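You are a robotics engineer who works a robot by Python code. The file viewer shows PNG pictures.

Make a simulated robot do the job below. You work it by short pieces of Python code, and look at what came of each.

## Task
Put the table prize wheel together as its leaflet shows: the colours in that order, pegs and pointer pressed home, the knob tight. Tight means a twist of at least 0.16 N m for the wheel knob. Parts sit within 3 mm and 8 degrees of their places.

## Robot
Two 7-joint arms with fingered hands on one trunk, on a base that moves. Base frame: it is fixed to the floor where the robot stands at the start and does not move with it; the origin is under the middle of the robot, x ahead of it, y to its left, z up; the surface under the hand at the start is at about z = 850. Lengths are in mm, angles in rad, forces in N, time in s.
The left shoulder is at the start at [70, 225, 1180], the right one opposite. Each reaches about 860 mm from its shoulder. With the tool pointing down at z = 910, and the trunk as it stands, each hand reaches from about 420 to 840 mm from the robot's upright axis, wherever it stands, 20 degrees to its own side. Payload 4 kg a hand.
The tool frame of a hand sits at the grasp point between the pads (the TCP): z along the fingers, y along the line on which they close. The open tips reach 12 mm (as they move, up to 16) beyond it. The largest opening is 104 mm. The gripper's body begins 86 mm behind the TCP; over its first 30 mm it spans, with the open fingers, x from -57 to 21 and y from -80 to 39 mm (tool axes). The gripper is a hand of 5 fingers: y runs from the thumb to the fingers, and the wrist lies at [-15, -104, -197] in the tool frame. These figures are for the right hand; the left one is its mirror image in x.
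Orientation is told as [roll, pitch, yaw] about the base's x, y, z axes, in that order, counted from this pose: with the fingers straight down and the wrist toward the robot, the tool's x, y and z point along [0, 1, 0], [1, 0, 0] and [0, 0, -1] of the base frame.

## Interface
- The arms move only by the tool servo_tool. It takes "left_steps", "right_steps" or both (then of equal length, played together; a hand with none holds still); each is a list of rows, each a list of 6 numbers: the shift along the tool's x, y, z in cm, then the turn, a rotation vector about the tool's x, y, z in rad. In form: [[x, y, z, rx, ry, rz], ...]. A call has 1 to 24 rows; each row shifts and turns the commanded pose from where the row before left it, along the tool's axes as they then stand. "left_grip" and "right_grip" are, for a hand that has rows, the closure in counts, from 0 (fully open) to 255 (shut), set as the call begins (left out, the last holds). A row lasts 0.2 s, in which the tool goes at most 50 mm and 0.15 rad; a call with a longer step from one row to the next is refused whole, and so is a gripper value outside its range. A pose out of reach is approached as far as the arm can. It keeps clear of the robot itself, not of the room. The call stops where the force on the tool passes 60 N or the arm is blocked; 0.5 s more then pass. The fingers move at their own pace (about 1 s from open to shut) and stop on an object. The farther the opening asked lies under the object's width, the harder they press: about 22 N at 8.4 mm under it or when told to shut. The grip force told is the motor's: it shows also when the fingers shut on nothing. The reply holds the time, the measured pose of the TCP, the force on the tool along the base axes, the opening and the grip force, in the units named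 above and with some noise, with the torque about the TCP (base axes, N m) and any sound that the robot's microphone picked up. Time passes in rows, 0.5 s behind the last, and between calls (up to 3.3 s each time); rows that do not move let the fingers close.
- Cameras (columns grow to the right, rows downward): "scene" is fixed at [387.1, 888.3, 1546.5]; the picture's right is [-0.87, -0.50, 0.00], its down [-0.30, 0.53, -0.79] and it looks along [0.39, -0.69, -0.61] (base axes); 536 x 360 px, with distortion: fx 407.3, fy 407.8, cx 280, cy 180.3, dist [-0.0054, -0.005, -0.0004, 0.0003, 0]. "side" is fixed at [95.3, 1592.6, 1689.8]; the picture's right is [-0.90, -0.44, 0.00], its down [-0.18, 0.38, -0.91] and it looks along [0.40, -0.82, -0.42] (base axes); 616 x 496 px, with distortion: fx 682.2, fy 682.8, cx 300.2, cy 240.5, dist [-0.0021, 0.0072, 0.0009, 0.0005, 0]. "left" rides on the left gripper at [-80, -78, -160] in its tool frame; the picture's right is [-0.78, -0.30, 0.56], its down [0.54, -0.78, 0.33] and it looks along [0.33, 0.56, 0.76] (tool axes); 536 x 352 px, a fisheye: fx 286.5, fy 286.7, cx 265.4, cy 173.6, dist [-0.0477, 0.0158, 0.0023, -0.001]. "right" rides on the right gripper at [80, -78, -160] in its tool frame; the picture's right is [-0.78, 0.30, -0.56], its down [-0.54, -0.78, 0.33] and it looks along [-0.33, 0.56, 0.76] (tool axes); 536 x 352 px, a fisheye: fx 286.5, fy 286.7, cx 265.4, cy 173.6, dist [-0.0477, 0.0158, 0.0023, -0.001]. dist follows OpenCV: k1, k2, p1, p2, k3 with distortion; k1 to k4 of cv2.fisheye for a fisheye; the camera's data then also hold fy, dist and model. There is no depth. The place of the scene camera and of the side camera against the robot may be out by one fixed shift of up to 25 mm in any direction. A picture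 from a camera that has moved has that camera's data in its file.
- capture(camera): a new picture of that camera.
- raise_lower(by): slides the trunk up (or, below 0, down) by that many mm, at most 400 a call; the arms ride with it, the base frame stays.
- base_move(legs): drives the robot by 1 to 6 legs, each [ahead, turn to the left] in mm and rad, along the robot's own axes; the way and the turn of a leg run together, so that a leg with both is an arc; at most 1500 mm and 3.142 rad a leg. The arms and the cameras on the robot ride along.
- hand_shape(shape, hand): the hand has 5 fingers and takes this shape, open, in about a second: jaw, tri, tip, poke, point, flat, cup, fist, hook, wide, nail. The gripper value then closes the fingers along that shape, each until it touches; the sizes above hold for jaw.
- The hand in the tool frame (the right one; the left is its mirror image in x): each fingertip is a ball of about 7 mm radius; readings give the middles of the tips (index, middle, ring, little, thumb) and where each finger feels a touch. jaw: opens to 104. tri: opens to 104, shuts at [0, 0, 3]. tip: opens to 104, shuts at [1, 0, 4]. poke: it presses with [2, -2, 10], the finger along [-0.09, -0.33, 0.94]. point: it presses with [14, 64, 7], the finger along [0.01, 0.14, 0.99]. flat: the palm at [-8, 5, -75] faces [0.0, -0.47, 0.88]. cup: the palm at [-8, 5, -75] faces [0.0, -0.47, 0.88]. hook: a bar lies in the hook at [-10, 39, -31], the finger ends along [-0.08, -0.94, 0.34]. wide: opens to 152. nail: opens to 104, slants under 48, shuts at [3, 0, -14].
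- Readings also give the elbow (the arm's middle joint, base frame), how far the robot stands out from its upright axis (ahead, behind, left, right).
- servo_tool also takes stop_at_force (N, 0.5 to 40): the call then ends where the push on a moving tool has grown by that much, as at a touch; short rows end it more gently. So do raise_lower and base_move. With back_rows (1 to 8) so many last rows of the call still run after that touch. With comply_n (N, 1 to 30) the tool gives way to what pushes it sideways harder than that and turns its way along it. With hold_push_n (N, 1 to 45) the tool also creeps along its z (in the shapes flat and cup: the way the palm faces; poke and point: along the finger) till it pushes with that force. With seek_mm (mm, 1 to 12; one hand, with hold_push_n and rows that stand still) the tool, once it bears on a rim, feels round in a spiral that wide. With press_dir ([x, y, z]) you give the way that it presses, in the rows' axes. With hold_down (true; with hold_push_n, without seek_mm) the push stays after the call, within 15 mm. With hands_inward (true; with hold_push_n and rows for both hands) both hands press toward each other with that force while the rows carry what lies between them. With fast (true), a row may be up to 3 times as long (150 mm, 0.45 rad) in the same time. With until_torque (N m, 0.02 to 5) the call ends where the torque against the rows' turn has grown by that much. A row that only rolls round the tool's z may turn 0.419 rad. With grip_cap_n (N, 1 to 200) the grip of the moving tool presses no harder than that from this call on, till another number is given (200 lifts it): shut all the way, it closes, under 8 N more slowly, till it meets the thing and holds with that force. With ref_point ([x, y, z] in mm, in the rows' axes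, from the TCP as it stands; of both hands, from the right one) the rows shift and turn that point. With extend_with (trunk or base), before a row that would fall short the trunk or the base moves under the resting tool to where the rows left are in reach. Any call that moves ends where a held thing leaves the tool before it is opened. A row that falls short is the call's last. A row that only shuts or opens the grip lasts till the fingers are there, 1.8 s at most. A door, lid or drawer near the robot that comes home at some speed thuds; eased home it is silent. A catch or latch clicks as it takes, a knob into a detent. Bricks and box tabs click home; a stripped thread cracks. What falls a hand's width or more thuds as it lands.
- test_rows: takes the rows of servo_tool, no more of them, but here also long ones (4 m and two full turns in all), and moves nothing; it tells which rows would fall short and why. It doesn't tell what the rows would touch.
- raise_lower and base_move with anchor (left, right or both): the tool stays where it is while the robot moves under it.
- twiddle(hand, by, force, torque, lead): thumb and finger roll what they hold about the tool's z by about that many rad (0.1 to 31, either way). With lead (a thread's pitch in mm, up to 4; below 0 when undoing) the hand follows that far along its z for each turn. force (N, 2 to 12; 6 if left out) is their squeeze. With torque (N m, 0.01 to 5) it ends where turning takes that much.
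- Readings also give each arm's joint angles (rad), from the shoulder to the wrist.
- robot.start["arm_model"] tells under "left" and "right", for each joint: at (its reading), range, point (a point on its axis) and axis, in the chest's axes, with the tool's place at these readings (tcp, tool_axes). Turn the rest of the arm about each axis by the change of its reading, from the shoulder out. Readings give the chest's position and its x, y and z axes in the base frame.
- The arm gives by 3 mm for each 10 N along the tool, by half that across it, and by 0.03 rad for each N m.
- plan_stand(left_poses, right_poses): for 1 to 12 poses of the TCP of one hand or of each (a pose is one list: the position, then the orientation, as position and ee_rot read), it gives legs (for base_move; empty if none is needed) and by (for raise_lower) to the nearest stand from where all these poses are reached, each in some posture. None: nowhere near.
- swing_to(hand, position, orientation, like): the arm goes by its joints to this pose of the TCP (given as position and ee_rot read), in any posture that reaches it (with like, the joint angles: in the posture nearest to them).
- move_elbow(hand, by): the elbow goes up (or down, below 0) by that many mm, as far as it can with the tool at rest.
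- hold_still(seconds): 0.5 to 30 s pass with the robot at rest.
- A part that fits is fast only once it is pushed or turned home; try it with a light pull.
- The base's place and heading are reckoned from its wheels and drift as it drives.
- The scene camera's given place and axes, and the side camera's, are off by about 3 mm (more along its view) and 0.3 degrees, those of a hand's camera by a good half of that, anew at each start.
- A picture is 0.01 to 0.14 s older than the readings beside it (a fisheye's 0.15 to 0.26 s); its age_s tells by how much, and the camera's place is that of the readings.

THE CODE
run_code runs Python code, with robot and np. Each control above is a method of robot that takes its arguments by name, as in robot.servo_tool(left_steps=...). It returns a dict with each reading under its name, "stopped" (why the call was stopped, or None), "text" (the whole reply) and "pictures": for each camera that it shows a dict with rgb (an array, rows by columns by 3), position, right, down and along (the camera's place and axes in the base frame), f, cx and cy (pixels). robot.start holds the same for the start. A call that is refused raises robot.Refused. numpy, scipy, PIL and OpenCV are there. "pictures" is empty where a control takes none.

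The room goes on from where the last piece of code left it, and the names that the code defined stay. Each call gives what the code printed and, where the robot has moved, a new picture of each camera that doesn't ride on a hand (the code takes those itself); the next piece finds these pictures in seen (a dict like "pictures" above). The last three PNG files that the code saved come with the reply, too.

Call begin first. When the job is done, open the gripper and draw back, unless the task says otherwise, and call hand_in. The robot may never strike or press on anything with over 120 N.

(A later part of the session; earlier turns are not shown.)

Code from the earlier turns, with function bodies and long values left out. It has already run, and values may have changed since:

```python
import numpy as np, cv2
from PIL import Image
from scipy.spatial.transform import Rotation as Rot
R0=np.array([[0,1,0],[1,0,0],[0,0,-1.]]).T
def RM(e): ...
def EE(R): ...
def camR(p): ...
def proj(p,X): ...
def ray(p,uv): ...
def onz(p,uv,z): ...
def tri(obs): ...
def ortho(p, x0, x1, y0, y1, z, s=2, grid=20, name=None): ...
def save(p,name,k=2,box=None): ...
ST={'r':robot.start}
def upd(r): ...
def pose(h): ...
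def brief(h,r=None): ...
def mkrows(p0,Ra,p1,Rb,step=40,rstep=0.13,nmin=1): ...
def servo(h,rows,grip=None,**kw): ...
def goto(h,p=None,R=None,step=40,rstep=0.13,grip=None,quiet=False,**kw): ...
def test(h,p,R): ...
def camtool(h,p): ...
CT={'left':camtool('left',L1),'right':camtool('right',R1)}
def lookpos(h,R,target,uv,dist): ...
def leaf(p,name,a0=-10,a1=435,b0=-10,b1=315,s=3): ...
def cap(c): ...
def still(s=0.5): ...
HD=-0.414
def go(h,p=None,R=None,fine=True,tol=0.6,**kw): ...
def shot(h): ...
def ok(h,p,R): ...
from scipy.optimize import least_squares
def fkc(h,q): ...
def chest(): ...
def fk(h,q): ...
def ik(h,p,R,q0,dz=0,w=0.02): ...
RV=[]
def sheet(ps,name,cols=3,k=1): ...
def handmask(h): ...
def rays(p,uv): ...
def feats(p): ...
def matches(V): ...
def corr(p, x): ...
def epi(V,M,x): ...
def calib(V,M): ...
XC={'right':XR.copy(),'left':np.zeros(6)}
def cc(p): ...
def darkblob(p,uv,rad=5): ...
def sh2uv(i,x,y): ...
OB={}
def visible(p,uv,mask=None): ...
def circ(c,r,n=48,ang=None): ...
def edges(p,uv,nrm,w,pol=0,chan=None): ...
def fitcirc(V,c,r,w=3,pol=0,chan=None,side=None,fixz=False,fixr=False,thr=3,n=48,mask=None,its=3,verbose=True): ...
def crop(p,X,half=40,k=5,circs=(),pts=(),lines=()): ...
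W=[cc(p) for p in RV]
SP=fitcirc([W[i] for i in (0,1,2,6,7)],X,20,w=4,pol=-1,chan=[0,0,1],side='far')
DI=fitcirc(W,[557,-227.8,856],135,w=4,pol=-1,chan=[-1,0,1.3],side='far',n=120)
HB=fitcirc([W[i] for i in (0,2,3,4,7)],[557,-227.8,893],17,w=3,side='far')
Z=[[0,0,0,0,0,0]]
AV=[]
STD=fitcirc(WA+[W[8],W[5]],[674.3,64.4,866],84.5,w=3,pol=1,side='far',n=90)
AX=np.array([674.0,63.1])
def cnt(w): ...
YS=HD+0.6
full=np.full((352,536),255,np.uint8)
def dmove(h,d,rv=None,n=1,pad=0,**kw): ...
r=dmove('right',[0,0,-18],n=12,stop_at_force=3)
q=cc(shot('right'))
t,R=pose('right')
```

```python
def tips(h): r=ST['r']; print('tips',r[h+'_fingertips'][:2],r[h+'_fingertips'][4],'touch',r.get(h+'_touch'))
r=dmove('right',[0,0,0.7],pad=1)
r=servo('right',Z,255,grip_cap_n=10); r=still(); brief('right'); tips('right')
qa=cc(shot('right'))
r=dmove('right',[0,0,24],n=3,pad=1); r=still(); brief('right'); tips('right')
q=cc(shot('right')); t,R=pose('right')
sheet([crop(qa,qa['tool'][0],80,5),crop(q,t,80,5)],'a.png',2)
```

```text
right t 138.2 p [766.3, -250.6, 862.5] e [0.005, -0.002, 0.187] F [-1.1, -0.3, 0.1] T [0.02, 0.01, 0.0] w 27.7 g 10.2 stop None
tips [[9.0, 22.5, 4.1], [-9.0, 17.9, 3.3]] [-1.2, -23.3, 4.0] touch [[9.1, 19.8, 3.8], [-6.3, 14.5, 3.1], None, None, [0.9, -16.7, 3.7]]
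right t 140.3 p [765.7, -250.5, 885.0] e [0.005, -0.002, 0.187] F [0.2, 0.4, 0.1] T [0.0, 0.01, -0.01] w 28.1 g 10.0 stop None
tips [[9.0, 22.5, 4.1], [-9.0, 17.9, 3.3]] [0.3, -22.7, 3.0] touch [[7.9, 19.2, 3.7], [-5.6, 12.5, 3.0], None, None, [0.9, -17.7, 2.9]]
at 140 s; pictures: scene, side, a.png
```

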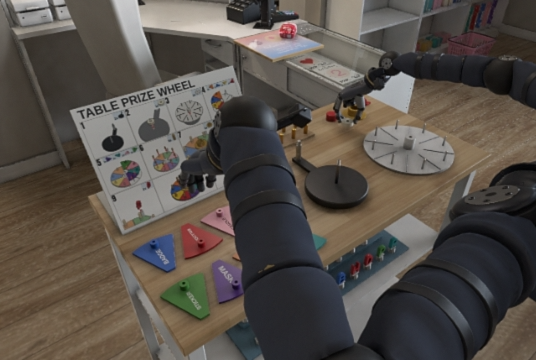

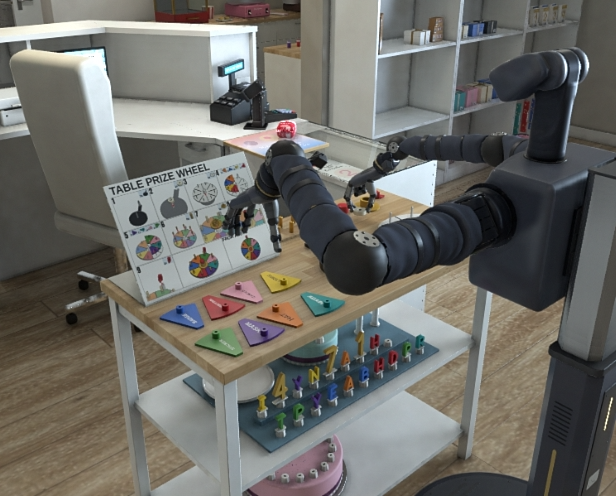

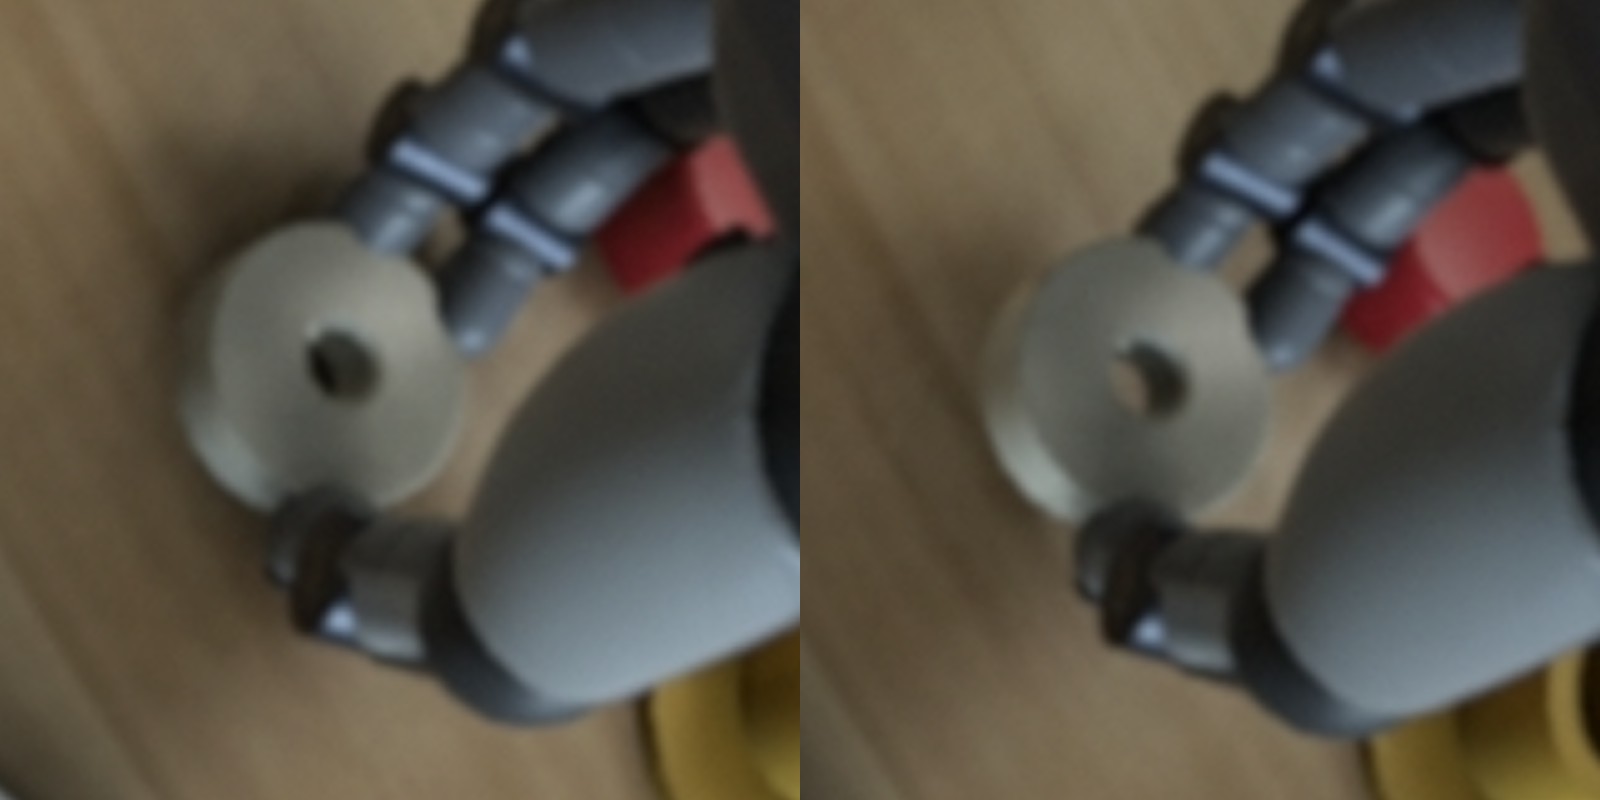

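```python
def relcam(p):
    t,R=p['tool']; return R.T@(np.asarray(p['position'])-t), R.T@camR(p)
cs=np.array([relcam(p)[0] for p in RV+AV]); print(cs.mean(0),cs.std(0))
Ms=Rot.from_matrix(np.array([relcam(p)[1] for p in RV+AV])).mean().as_matrix()
CT['right']=(cs.mean(0),Ms)
def tcam(p):
    # camera in the frame T: origin TCP, x_T=tool y, y_T=tool x, z_T=-tool z
    h=p['hand']; c,M=CT[h]; x=XC[h]; q=dict(p)
    q['position']=R0@(c+x[:3]); C=R0@Rot.from_rotvec(x[3:6]).as_matrix()@M; q['right'],q['down'],q['along']=C.T; return q
qt=tcam(q); qat=tcam(qa)
for u in (qat,qt):
    c0=onz(u,darkblob(u,proj(u,[1,4,-3]),9),-3.3); print(c0)
    hs=fitcirc([u],c0,5.2,w=2.5,pol=1,fixz=True,mask=full,thr=2)
    os_=fitcirc([u],c0,20.2,w=2.5,fixz=True,mask=full,thr=2)
Image.fromarray(crop(qt,[0,0,0],50,8,[hs,os_])).save('a.png')
go('right',[766,-250,975],[0,0,YS],fine=False)
go('right',[AX[0],AX[1],975],[0,0,YS],fine=False); brief('right')
q2=shot('right'); save(q2,'b.png')
```

```text
[  80.41402759  -77.53960799 -159.68342776] [0.75966021 0.8891932  1.0838194 ]
[-0.52917448  7.36356541 -3.3       ]
[ 0.25  6.77 -3.3   5.16] n 48 views 1 med 0.47
[ 0.66  6.69 -3.3  20.15] n 41 views 1 med 0.22
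[-0.26712783  5.95943181 -3.3       ]
[-0.1   6.58 -3.3   5.06] n 35 views 1 med 0.4
[ 0.22  7.69 -3.3  19.45] n 43 views 1 med 0.28
right t 144.8 p [674.4, 62.6, 977.2] e [-0.001, 0.004, 0.184] F [0.1, -0.2, -0.5] T [0.02, 0.02, 0.02] w 28.0 g 9.9 stop None
at 145 s; pictures: scene, side, a.png, b.png
```

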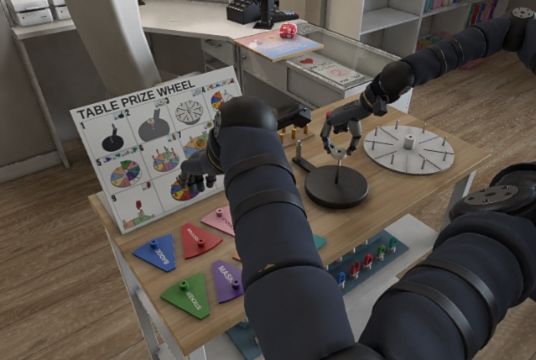

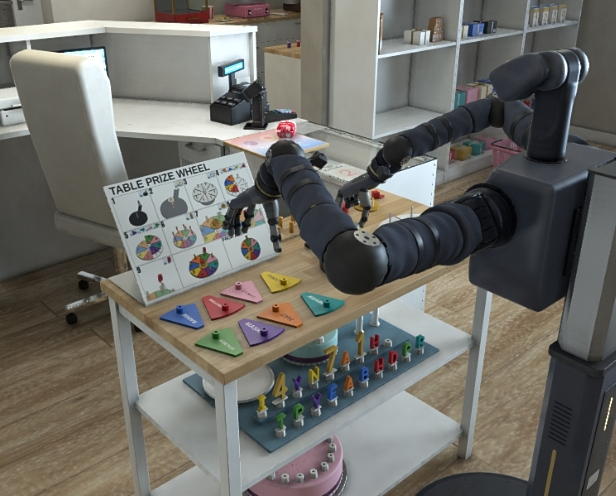

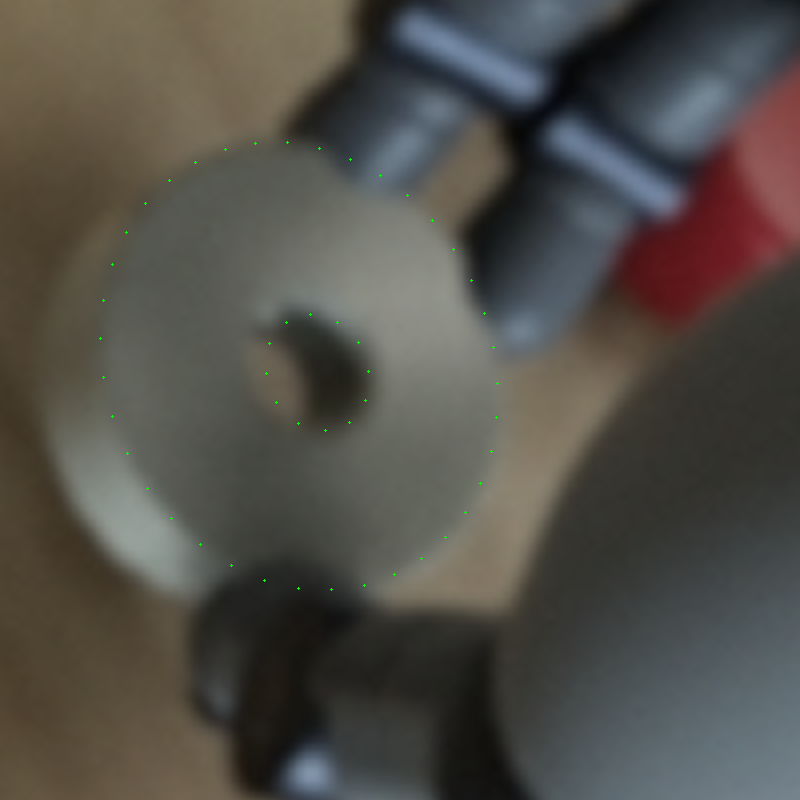

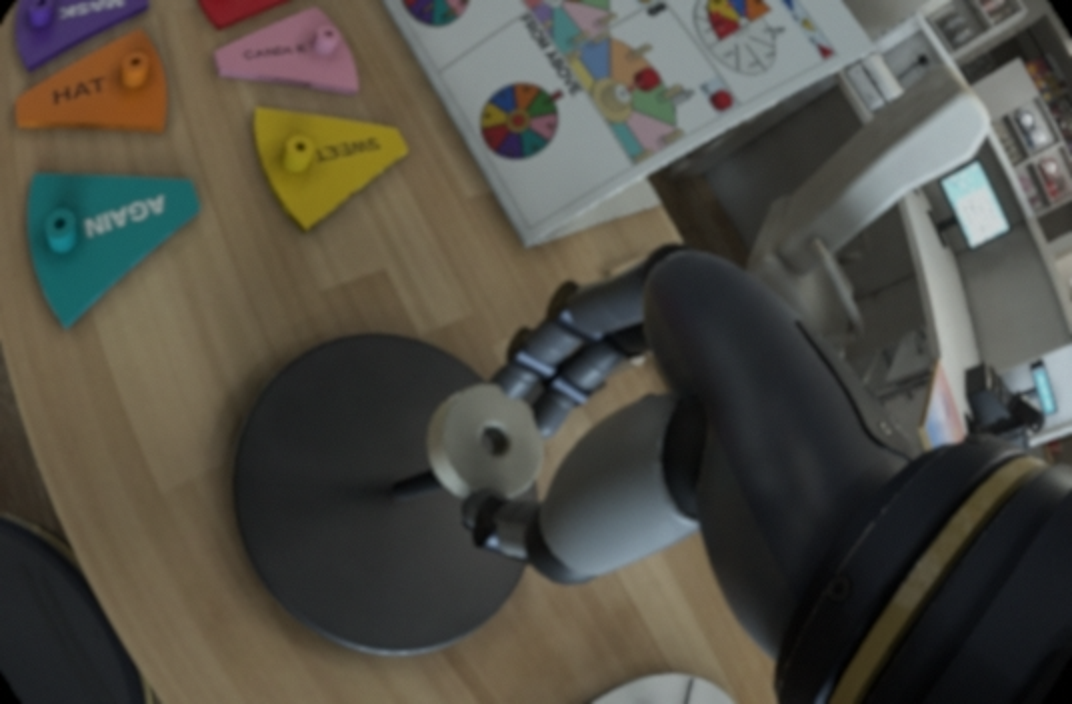

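```python
def held_world(p,PT):
    w=cc(p); t=tcam(p)
    return np.asarray(w['position'])+camR(w)@camR(t).T@(np.asarray(PT,float)-t['position'])
def mask_closed(h):
    m=handmask(h); poly=np.array([(205,185),(250,175),(262,135),(300,130),(300,300),(262,300),(222,275),(205,240)])
    if h=='left': poly[:,0]=531-poly[:,0]
    cv2.fillPoly(m,[poly.astype(np.int32)],0); return m
MC={h:mask_closed(h) for h in ('left','right')}
def axle_err(PT,h='right',show=None):
    q=shot(h); w=cc(q)
    s=fitcirc([w],STD[:3],STD[3],w=4,pol=1,side='far',fixz=True,fixr=True,n=120,mask=MC[h],verbose=False)
    hw=held_world(q,PT); d=s[:2]-hw[:2]
    print('stand',s[:2].round(2),'held',hw.round(2),'d',d.round(2))
    if show: Image.fromarray(crop(w,hw,110,4,[s,[s[0],s[1],941,4.5],[s[0],s[1],866,4]],[hw])).save(show)
    return d
q=shot('right'); u=tcam(q); hs=fitcirc([u],[0.2,6.9,-3.3],5.2,w=2.5,pol=1,fixz=True,mask=full,thr=2); os_=fitcirc([u],[0.2,6.9,-3.3],20.2,w=2.5,fixz=True,mask=full,thr=2)
PT=np.array([0.3,6.8,-3.3])
d=axle_err(PT)
dmove('right',[d[0],d[1],-17],n=2,pad=1); still()
for i in range(3):
    d=axle_err(PT,show='a.png')
    if np.hypot(*d)<0.5: break
    dmove('right',[d[0],d[1],0],pad=1); still()
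brief('right')
```

```text
[-0.11  7.14 -3.3   5.1 ] n 48 views 1 med 0.35
[ 0.27  6.73 -3.3  19.87] n 42 views 1 med 0.38
stand [675.17  60.62] held [672.8   69.33 975.18] d [ 2.37 -8.71]
stand [676.46  62.79] held [674.39  62.52 957.25] d [2.07 0.27]
stand [675.93  62.  ] held [675.82  61.8  957.64] d [0.11 0.21]
right t 147.3 p [675.8, 54.5, 960.7] e [-0.001, 0.002, 0.184] F [-0.4, 0.3, 0.1] T [0.01, 0.02, 0.02] w 28.0 g 10.2 stop None
at 147 s; pictures: scene, side, a.png
```

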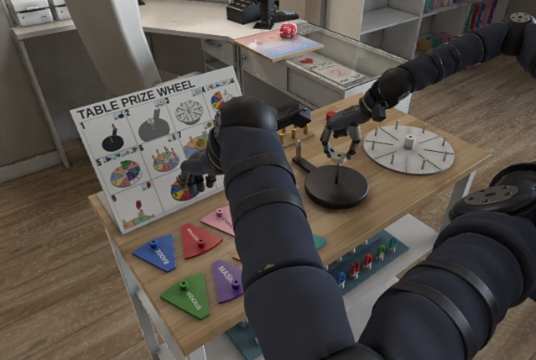

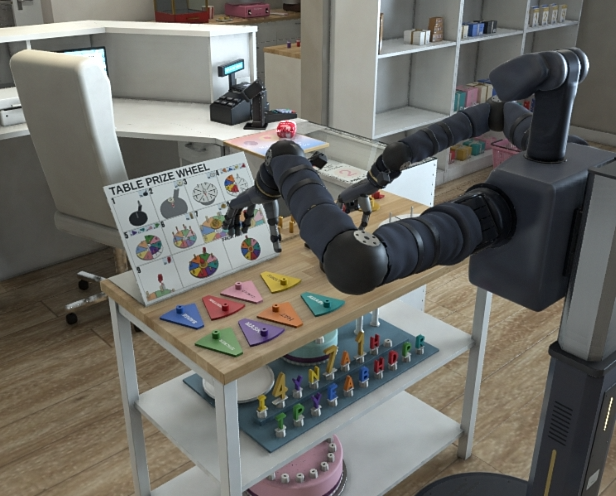

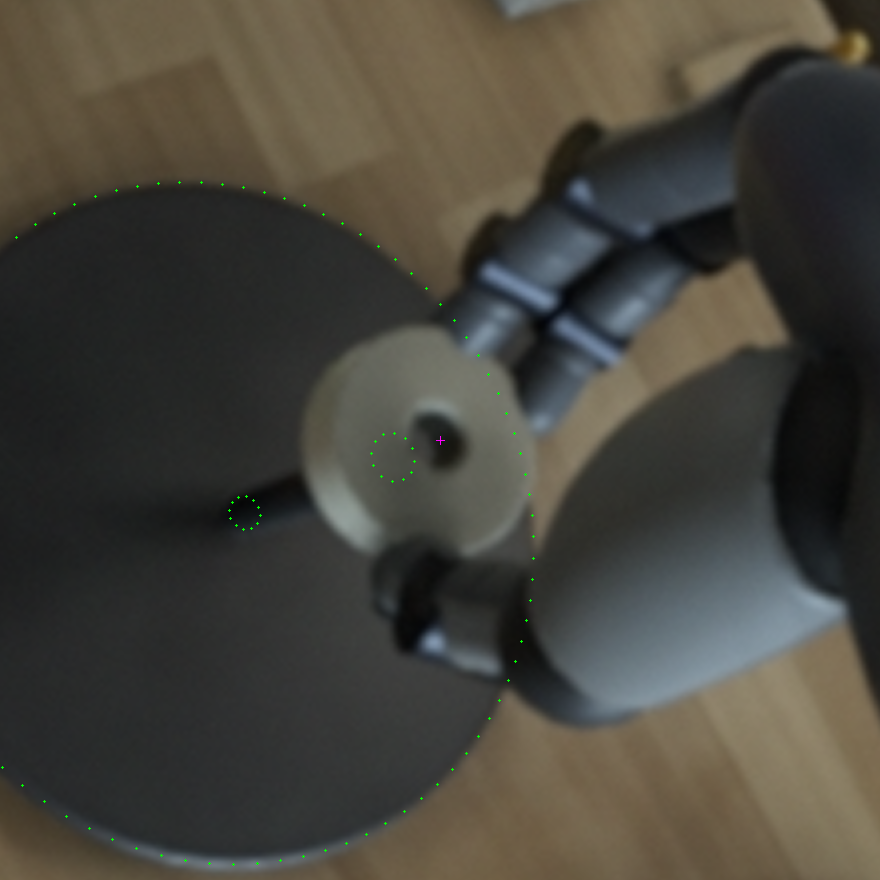

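```python
r=dmove('right',[0,0,-24],n=16,stop_at_force=2.5); brief('right'); tips('right')
q=shot('right'); w=cc(q)
Image.fromarray(crop(w,held_world(q,PT),70,6)).save('a.png')
```

```text
right t 151.0 p [676.6, 56.3, 937.6] e [-0.001, 0.004, 0.184] F [0.5, -0.2, 1.2] T [0.0, 0.0, -0.01] w 28.9 g 10.3 stop None
tips [[9.0, 22.5, 4.1], [-9.1, 18.3, 4.1]] [0.3, -22.7, 3.0] touch [[7.9, 19.6, 4.8], [-5.4, 13.0, 3.6], None, None, [0.7, -18.2, 3.5]]
at 151 s; pictures: scene, side, a.png
```

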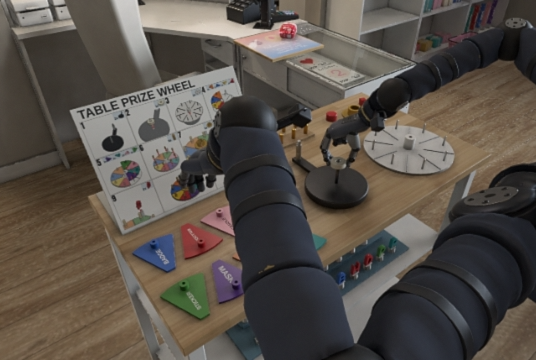

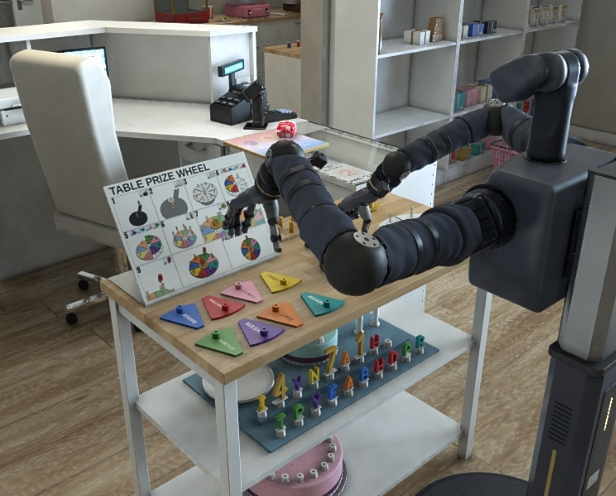

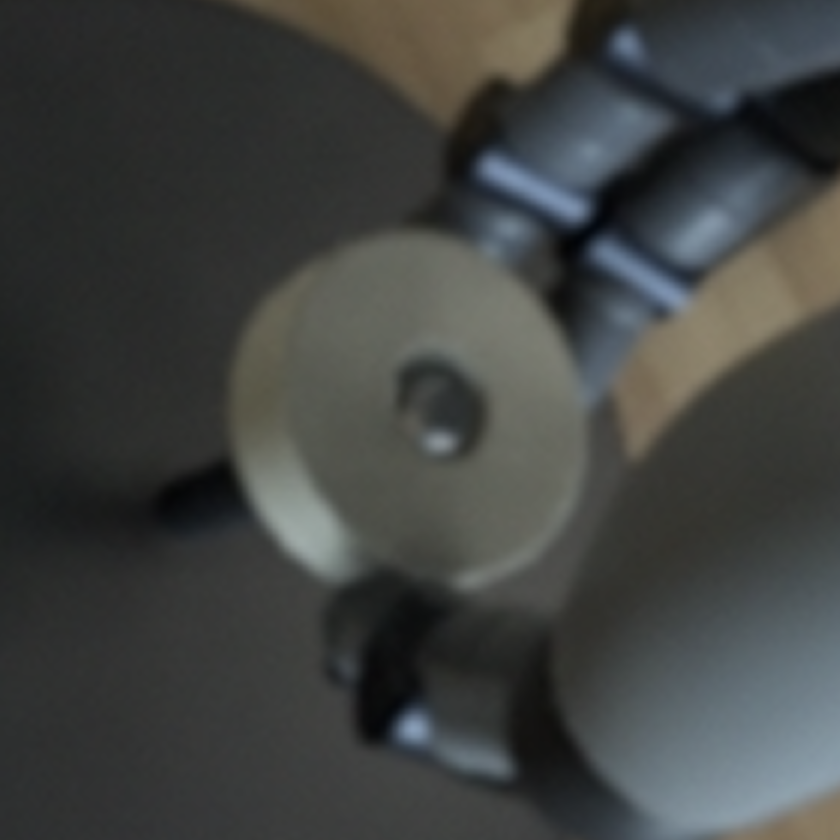

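```python
ims=[]
for k in range(2):
    r=dmove('right',[0,0,-10],n=6,stop_at_force=2.5); brief('right'); tips('right')
    q=shot('right'); w=cc(q); ims.append(crop(w,held_world(q,PT),70,5))
    if r['stopped']: break
sheet(ims,'a.png',2)
```

```text
right t 152.2 p [676.0, 55.0, 934.9] e [-0.001, 0.002, 0.184] F [-2.1, -0.2, 1.5] T [0.0, 0.03, 0.02] w 16.8 g 9.9 stop stopped in row 3 (right hand): the force on the tool changed by as much as was asked; the commanded pose now lies on the row's line, as far along as the tool got
tips [[8.4, 10.6, 2.0], [-9.3, 10.6, 2.4]] [-0.5, -8.9, 0.5] touch [None, None, None, None, [3.7, -5.8, 2.9]]
at 152 s; pictures: scene, side, a.png
```

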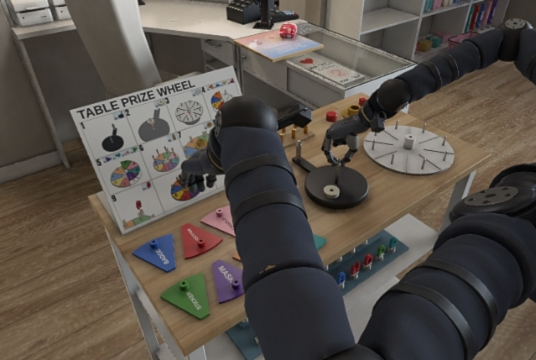

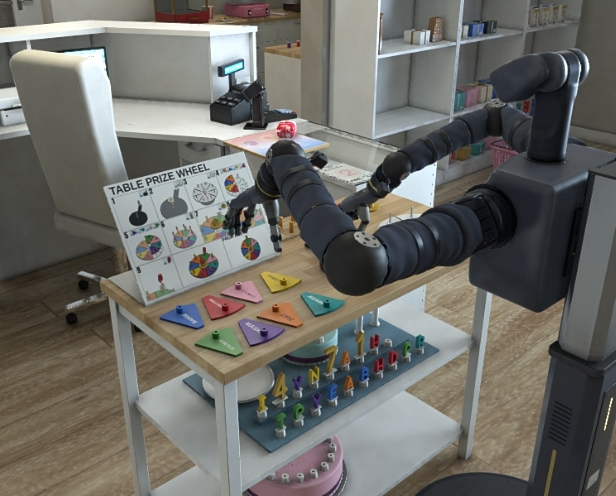

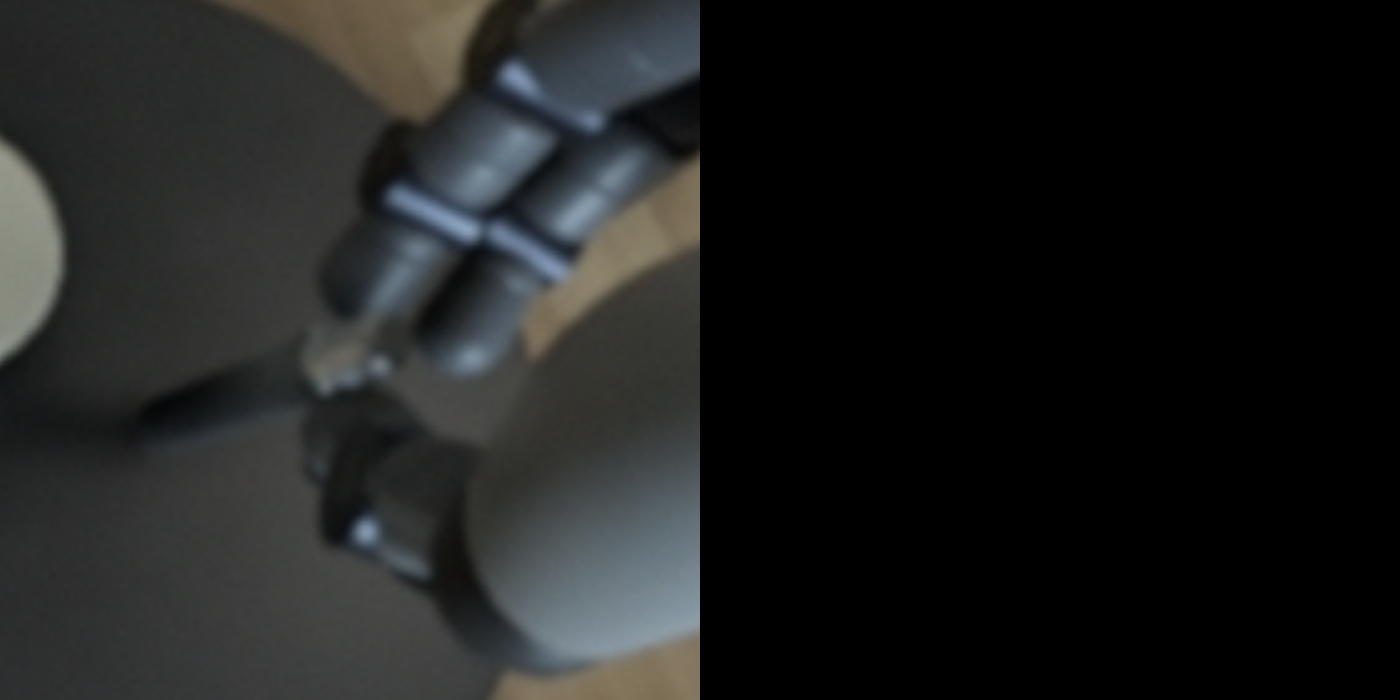

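```python
r=servo('right',Z,cnt(60)); brief('right')
dmove('right',[0,0,50],n=3,pad=1); still()
V1=[shot('right')]
go('right',[690,80,1000],[0,0,HD+1.2],fine=False); V1.append(shot('right'))
go('right',[640,110,1000],[0,0,HD-0.2],fine=False); V1.append(shot('right'))
sheet(V1,'a.png',2,1.4)
```

```text
right t 153.5 p [676.0, 55.7, 935.0] e [-0.001, 0.002, 0.184] F [0.5, -0.1, -0.1] T [-0.01, 0.01, 0.0] w 59.9 g 0.0 stop None
at 160 s; pictures: scene, side, a.png
```

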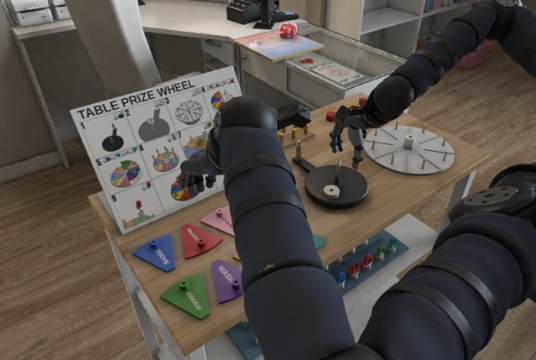

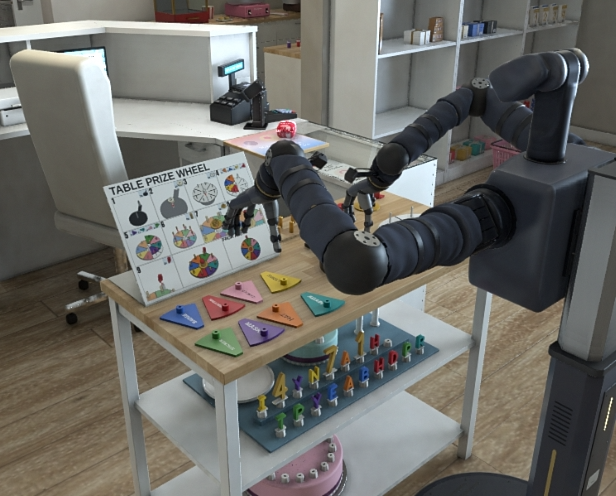

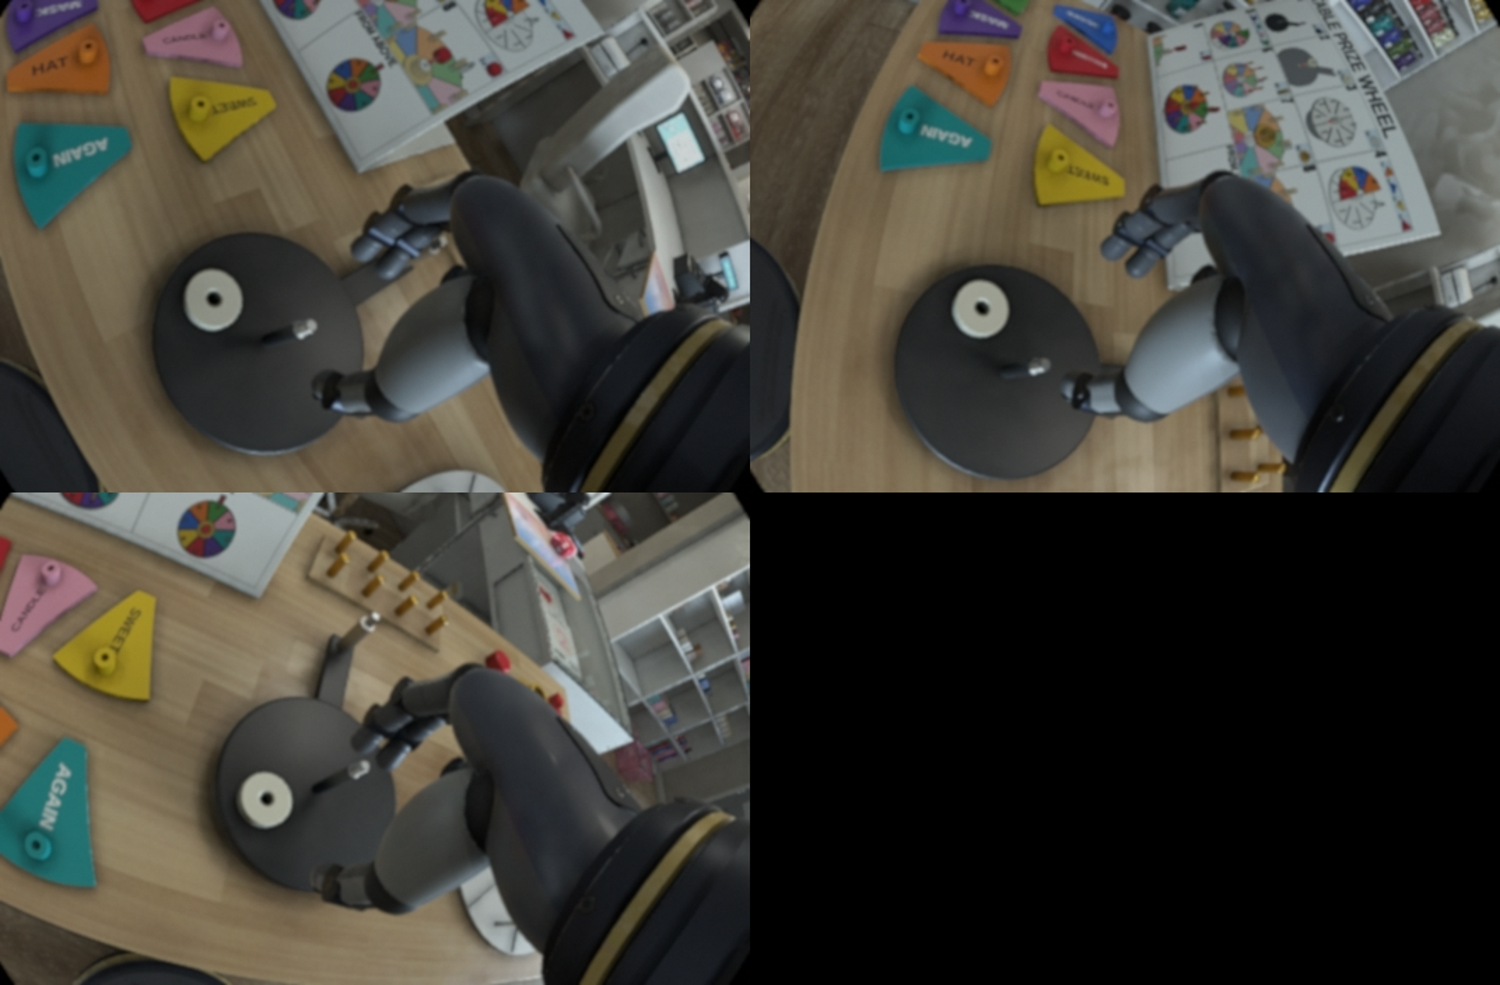

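```python
W1=[cc(p) for p in V1]
X,res=tri([(W1[i],darkblob(W1[i],np.array(xy)/1.4,8)) for i,xy in enumerate([(214,298),(982-750,308),(267,799-492)])]); print(X,res)
SP2=fitcirc(W1,X,20.2,w=3,pol=-1,side='far',mask=full)
s=fitcirc(W1,STD[:3],STD[3],w=4,pol=1,side='far',fixz=True,fixr=True,n=120,mask=MC['right'])
sheet([crop(p,SP2[:3],28,9) for p in W1]+[crop(W[i],SP[:3],28,9) for i in (1,2,7)],'a.png',3)
```

```text
[667.52252966 112.11800018 878.15651767] [array([-0.2,  0.4]), array([ 0.5, -0.2]), array([0. , 0.1])]
[667.59 112.46 879.01  20.72] n 82 views 3 med 0.14
[674.82  62.36 863.43  85.55] n 131 views 3 med 0.42
at 160 s; pictures: a.png
```

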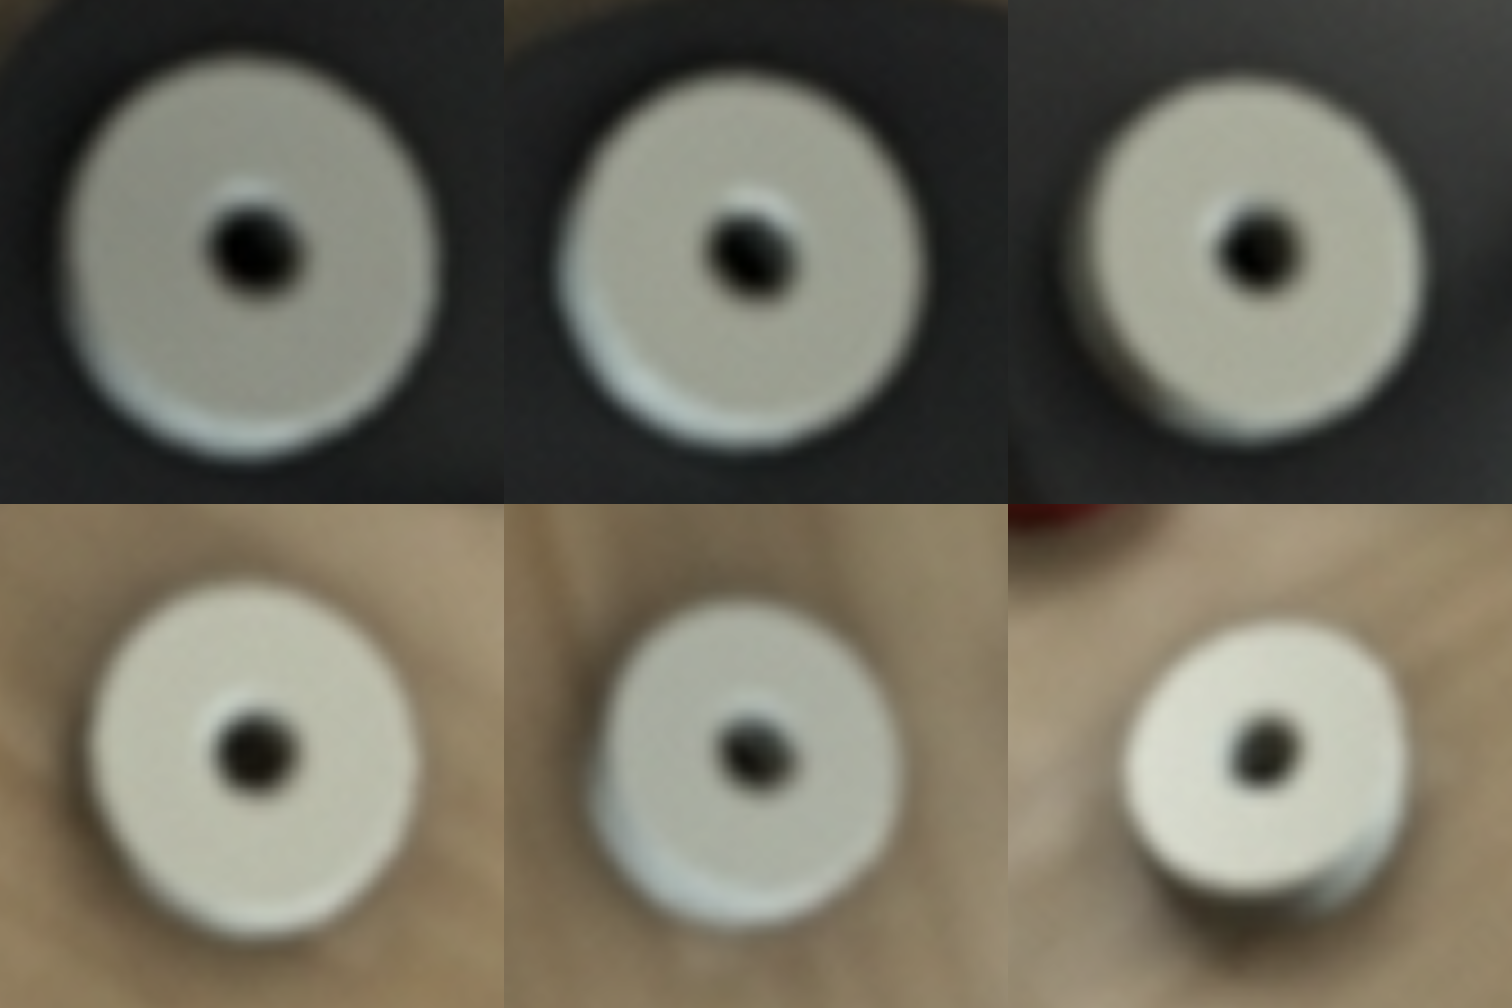

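```python
go('right',[640,100,1040],[0,0,HD],fine=False)
go('right',[560,-260,1060],[0,0,HD],fine=False)
upd(robot.hand_shape(shape='tri',hand='left'))
LV=[]
views=[([760,480,1010],[0,0,HD]),([850,540,1000],[0,0,HD+0.1]),([830,560,1000],[0,0,HD+1.0]),([740,420,1010],[0,0,HD+0.9]),([720,330,1000],[0,0,HD]),([760,400,1000],[0,0,HD-0.9]),([720,330,1000],[0,0,HD-1.6]),([690,160,1010],[0,0,HD-0.7]),([690,150,1000],[0,0,HD+0.5])]
for p,e in views:
    g,t=ok('left',p,e)
    if not g: print(p,t); continue
    go('left',p,e,fine=False); still(); brief('left'); LV.append(shot('left'))
sheet(LV,'s.png')
```

```text
left t 167.5 p [762.9, 479.8, 1009.8] e [-0.002, -0.002, -0.417] F [0.1, 0.8, 0.2] T [0.02, -0.03, -0.01] w 102.1 g 0.1 stop None
left t 170.3 p [846.5, 540.7, 1002.0] e [0.003, 0.002, -0.31] F [0.2, 0.5, 0.2] T [0.04, -0.02, 0.0] w 102.1 g 0.1 stop None
left t 173.2 p [832.2, 560.1, 999.1] e [-0.002, -0.003, 0.582] F [1.0, 0.3, 0.6] T [0.02, 0.05, -0.03] w 102.1 g 0.1 stop None
left t 175.6 p [738.5, 421.4, 1010.4] e [0.003, 0.0, 0.491] F [0.1, 0.0, 0.5] T [0.02, -0.02, -0.01] w 102.1 g 0.0 stop None
left t 178.4 p [720.9, 328.1, 1000.3] e [-0.002, 0.0, -0.413] F [-0.7, 0.0, -0.5] T [0.0, -0.01, 0.0] w 102.1 g 0.1 stop None
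left t 181.3 p [759.5, 399.9, 999.9] e [0.0, -0.003, -1.314] F [-0.4, 0.2, -0.5] T [-0.02, -0.01, 0.0] w 102.1 g 0.0 stop None
left t 183.8 p [719.3, 330.4, 998.2] e [0.0, 0.001, -2.016] F [0.3, -0.5, 0.1] T [0.02, 0.03, 0.02] w 102.1 g 0.0 stop None
left t 186.8 p [690.3, 160.3, 1012.2] e [-0.003, 0.005, -1.119] F [0.2, -0.5, -0.3] T [0.02, 0.0, 0.01] w 102.1 g 0.0 stop None
left t 190.3 p [691.2, 149.7, 999.7] e [0.0, -0.002, 0.091] F [0.0, 0.0, 0.0] T [0.01, -0.01, -0.01] w 102.1 g 0.1 stop None
at 190 s; pictures: scene, side, s.png
```

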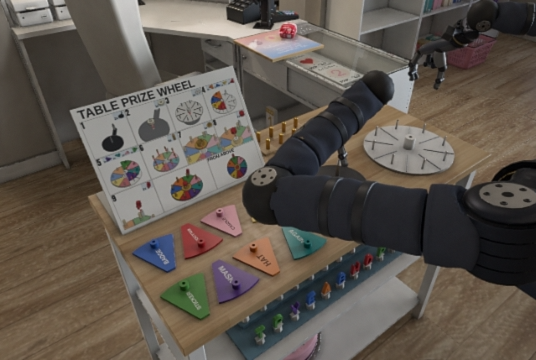

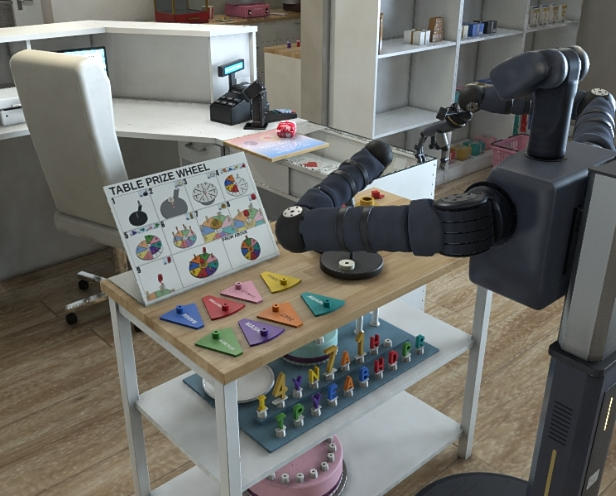

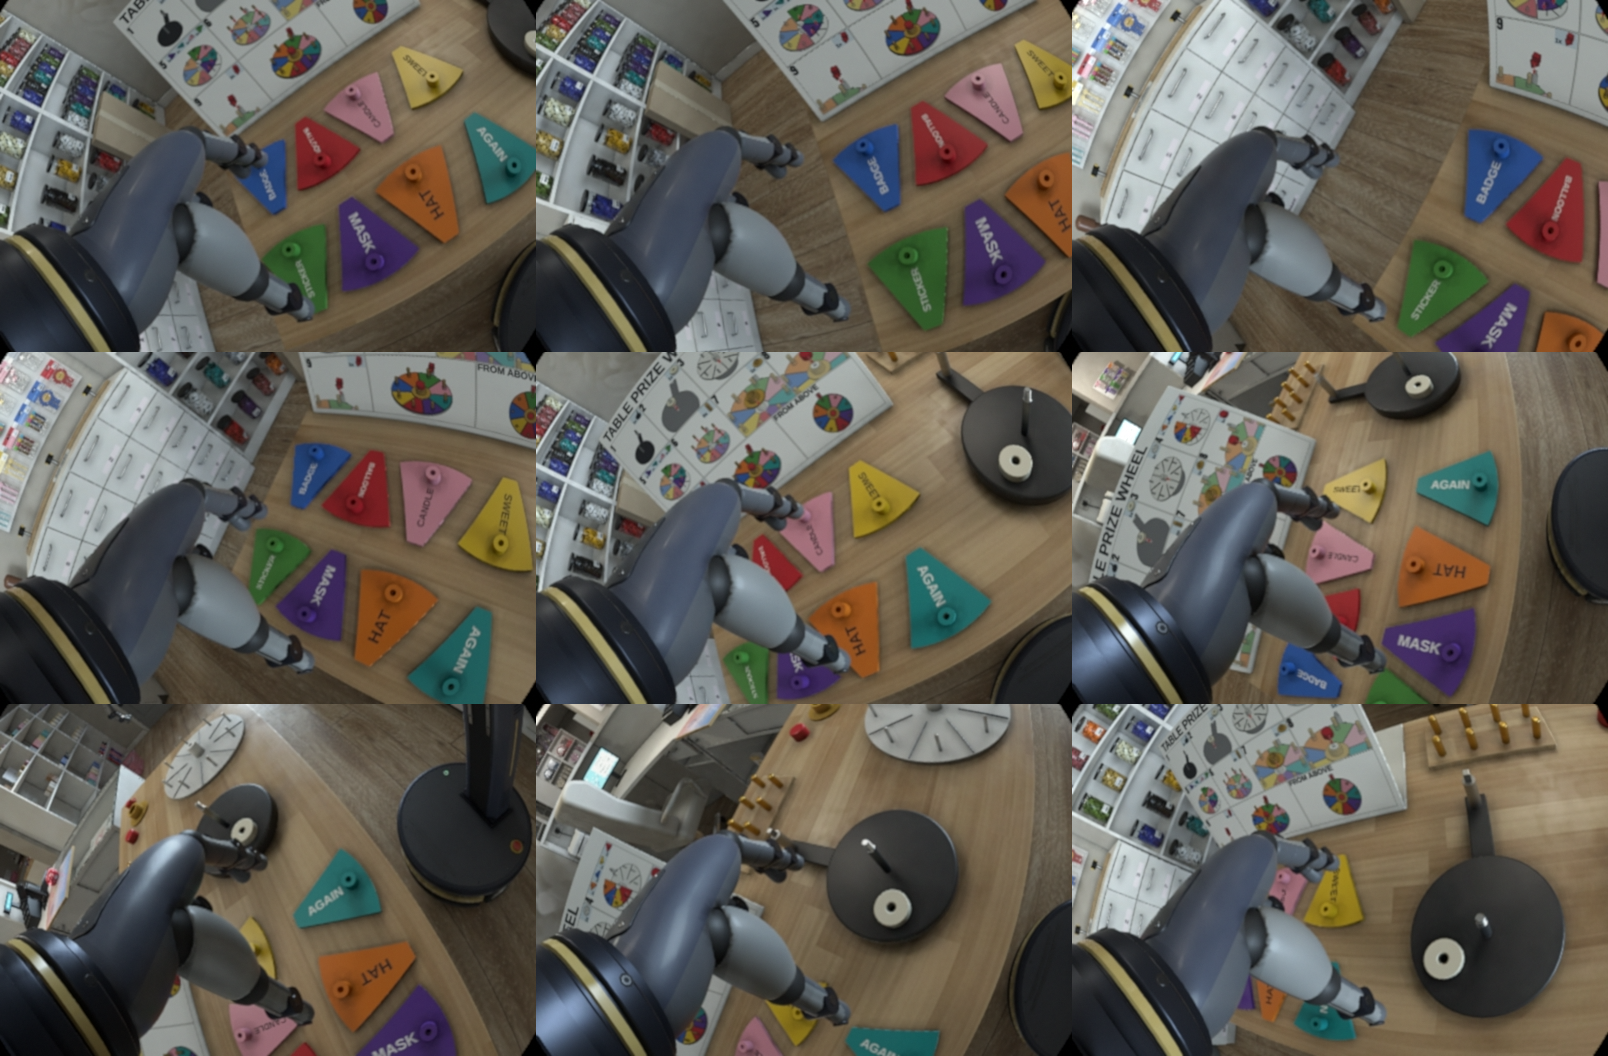

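```python
allR=RV+AV+V1
for h,V in (('right',allR),('left',LV)):
    cs=np.array([relcam(p)[0] for p in V]); Rs=Rot.from_matrix(np.array([relcam(p)[1] for p in V])); Ms=Rs.mean()
    print(h,cs.mean(0),cs.std(0),(Ms.inv()*Rs).as_rotvec().std(0))
    CT[h]=(np.array([80. if h=='right' else -80.,-78,-160]),Ms.as_matrix())
def corr(p,x,dv=None):
    t,R=p['tool']; c,M=CT[p['hand']]; q=dict(p)
    pos=0.5*(np.asarray(p['position'])+t+R@c)+R@x[:3]
    C=Rot.from_matrix(np.array([camR(p),R@M])).mean().as_matrix()
    C=R@Rot.from_rotvec(x[3:6]).as_matrix()@R.T@C
    if dv is not None: pos=pos+dv[:3]; C=Rot.from_rotvec(dv[3:]).as_matrix()@C
    q['position']=pos; q['right'],q['down'],q['along']=C.T; return q
def bundle(V,M,x0):
    I=np.array([m[0] for m in M]); J=np.array([m[1] for m in M]); A=np.array([m[2] for m in M]); B=np.array([m[3] for m in M])
    base=[corr(p,np.zeros(6)) for p in V]; O0=np.array([p['position'] for p in base]); C0=np.array([camR(p) for p in base]); RT=np.array([p['tool'][1] for p in V]); n=len(V)
    def ep(z):
        x=z[:6]; dv=z[6:].reshape(n,6)
        O=O0+RT@x[:3]+dv[:,:3]; C=Rot.from_rotvec(dv[:,3:]).as_matrix()@RT@Rot.from_rotvec(x[3:]).as_matrix()@RT.transpose(0,2,1)@C0
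        a=np.einsum('nij,nj->ni',C[I],A); b=np.einsum('nij,nj->ni',C[J],B); t=O[J]-O[I]; t/=np.linalg.norm(t,axis=1)[:,None]
        na=np.cross(t,a); nb=np.cross(t,b); return 286*np.einsum('ni,ni->n',na,b)/np.sqrt((na**2).sum(1)+(nb**2).sum(1))
    sg=np.r_[[2]*3,[.003]*3,([.5]*3+[.001]*3)*n]
    def f(z):
        e=ep(z)/0.4; return np.r_[np.sign(e)*np.sqrt(2*np.log1p(e*e/2))*0.7,z/sg]
    s=least_squares(f,np.r_[x0,np.zeros(6*n)],x_scale=sg); cov=np.linalg.inv(s.jac.T@s.jac)
    dv=s.x[6:].reshape(n,6)
    print(s.x[:6].round(4),np.sqrt(np.diag(cov))[:6].round(4),np.median(abs(ep(s.x))).round(3),dv.std(0).round(4)); return s.x[:6],dv
DV={}
for h,V in (('right',allR),('left',LV)):
    M=matches(V); e0=epi(V,M,XC[h]); M=[m for m,e in zip(M,e0) if abs(e)<3]; print(h,len(M))
    XC[h],DV[h]=bundle(V,M,XC[h])
WR=[corr(p,XC['right'],d) for p,d in zip(allR,DV['right'])]; WL=[corr(p,XC['left'],d) for p,d in zip(LV,DV['left'])]
print('spacer'); a=fitcirc(WR[-3:],SP2[:3],20.2,w=3,pol=-1,side='far',mask=full); b=fitcirc([WL[i] for i in (4,5,6,7,8)],SP2[:3],20.2,w=4,pol=-1,side='far',mask=full)
print('stand'); fitcirc(WR,STD[:3],STD[3],w=3,pol=1,side='far',n=120,mask=MC['right']); fitcirc(WL[4:],STD[:3],STD[3],w=4,pol=1,side='far',n=120,mask=MC['left'])
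```

```text
right [  80.4530501   -77.67147967 -159.71130516] [0.72782826 0.89716605 1.05408086] [0.00100212 0.0011017  0.00082521]
left [ -79.29901376  -76.68785537 -159.54821328] [0.7190174  0.43948703 0.93872511] [0.00141821 0.00120833 0.00106925]
right 3362
[-1.6941e+00 -5.5920e-01  3.6400e-02 -1.2000e-03 -1.9000e-03  1.0000e-04] [2.5300e-01 2.9330e-01 1.9958e+00 6.0000e-04 5.0000e-04 1.0000e-03] 0.216 [0.262  0.2549 0.3257 0.0005 0.0005 0.0005]
left 3226
[-1.1045e+00  1.9780e-01  3.3200e-02  1.8000e-03 -3.5000e-03  2.0000e-04] [2.9890e-01 3.1950e-01 1.9989e+00 7.0000e-04 7.0000e-04 1.3000e-03] 0.121 [2.454e-01 3.156e-01 4.221e-01 3.000e-04 5.000e-04 4.000e-04]
spacer
[667.38 112.41 882.56  20.42] n 82 views 3 med 0.08
[667.67 112.66 883.33  20.27] n 128 views 5 med 0.09
stand
[673.31  63.01 868.07  84.4 ] n 642 views 13 med 0.21
[675.12  63.45 869.03  83.4 ] n 259 views 5 med 0.26
at 190 s; pictures: none, as the robot has not moved
```

```python
SP=fitcirc([WR[i] for i in (0,1,2,6,7)],SP[:3],20,w=3,pol=-1,chan=[0,0,1],side='far')
DI=fitcirc(WR[:9],DI[:3],135,w=3,pol=-1,chan=[-1,0,1.3],side='far',n=120)
HB=fitcirc([WR[i] for i in (0,2,3,4,7)],HB[:3],16,w=2,side='far')
print(tri([(WR[i],uv) for i,uv in OB['hb']]))
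a=fitcirc(WR[-3:]+[WL[i] for i in (4,5,6,7,8)],a[:3],20.2,w=3,pol=-1,side='far',mask=full); SP2=a
AW=[WR[i] for i in (9,10,11,12,13,14,15)]+[WL[i] for i in (4,7,8)]
C=[674.0,63.0]
sheet([crop(p,[C[0],C[1],915],40,4.5,[[C[0],C[1],z,r] for z,r in ((870,4),(942,4))]) for p in AW],'s.png',5)
```

```text
[ 768.36 -250.8   859.74   20.18] n 131 views 5 med 0.11
[ 557.21 -227.57  856.29  135.09] n 392 views 9 med 0.17
[ 557.1  -227.79  893.36   15.96] n 128 views 5 med 0.23
(array([ 557.23944725, -227.85871443,  893.93535422]), [array([-0.1, -0.1]), array([-0.2, -0.2]), array([0.2, 0.5]), array([0.1, 0. ]), array([0.2, 0.2])])
[667.52 112.51 883.08  20.31] n 210 views 8 med 0.15
at 190 s; pictures: s.png
```

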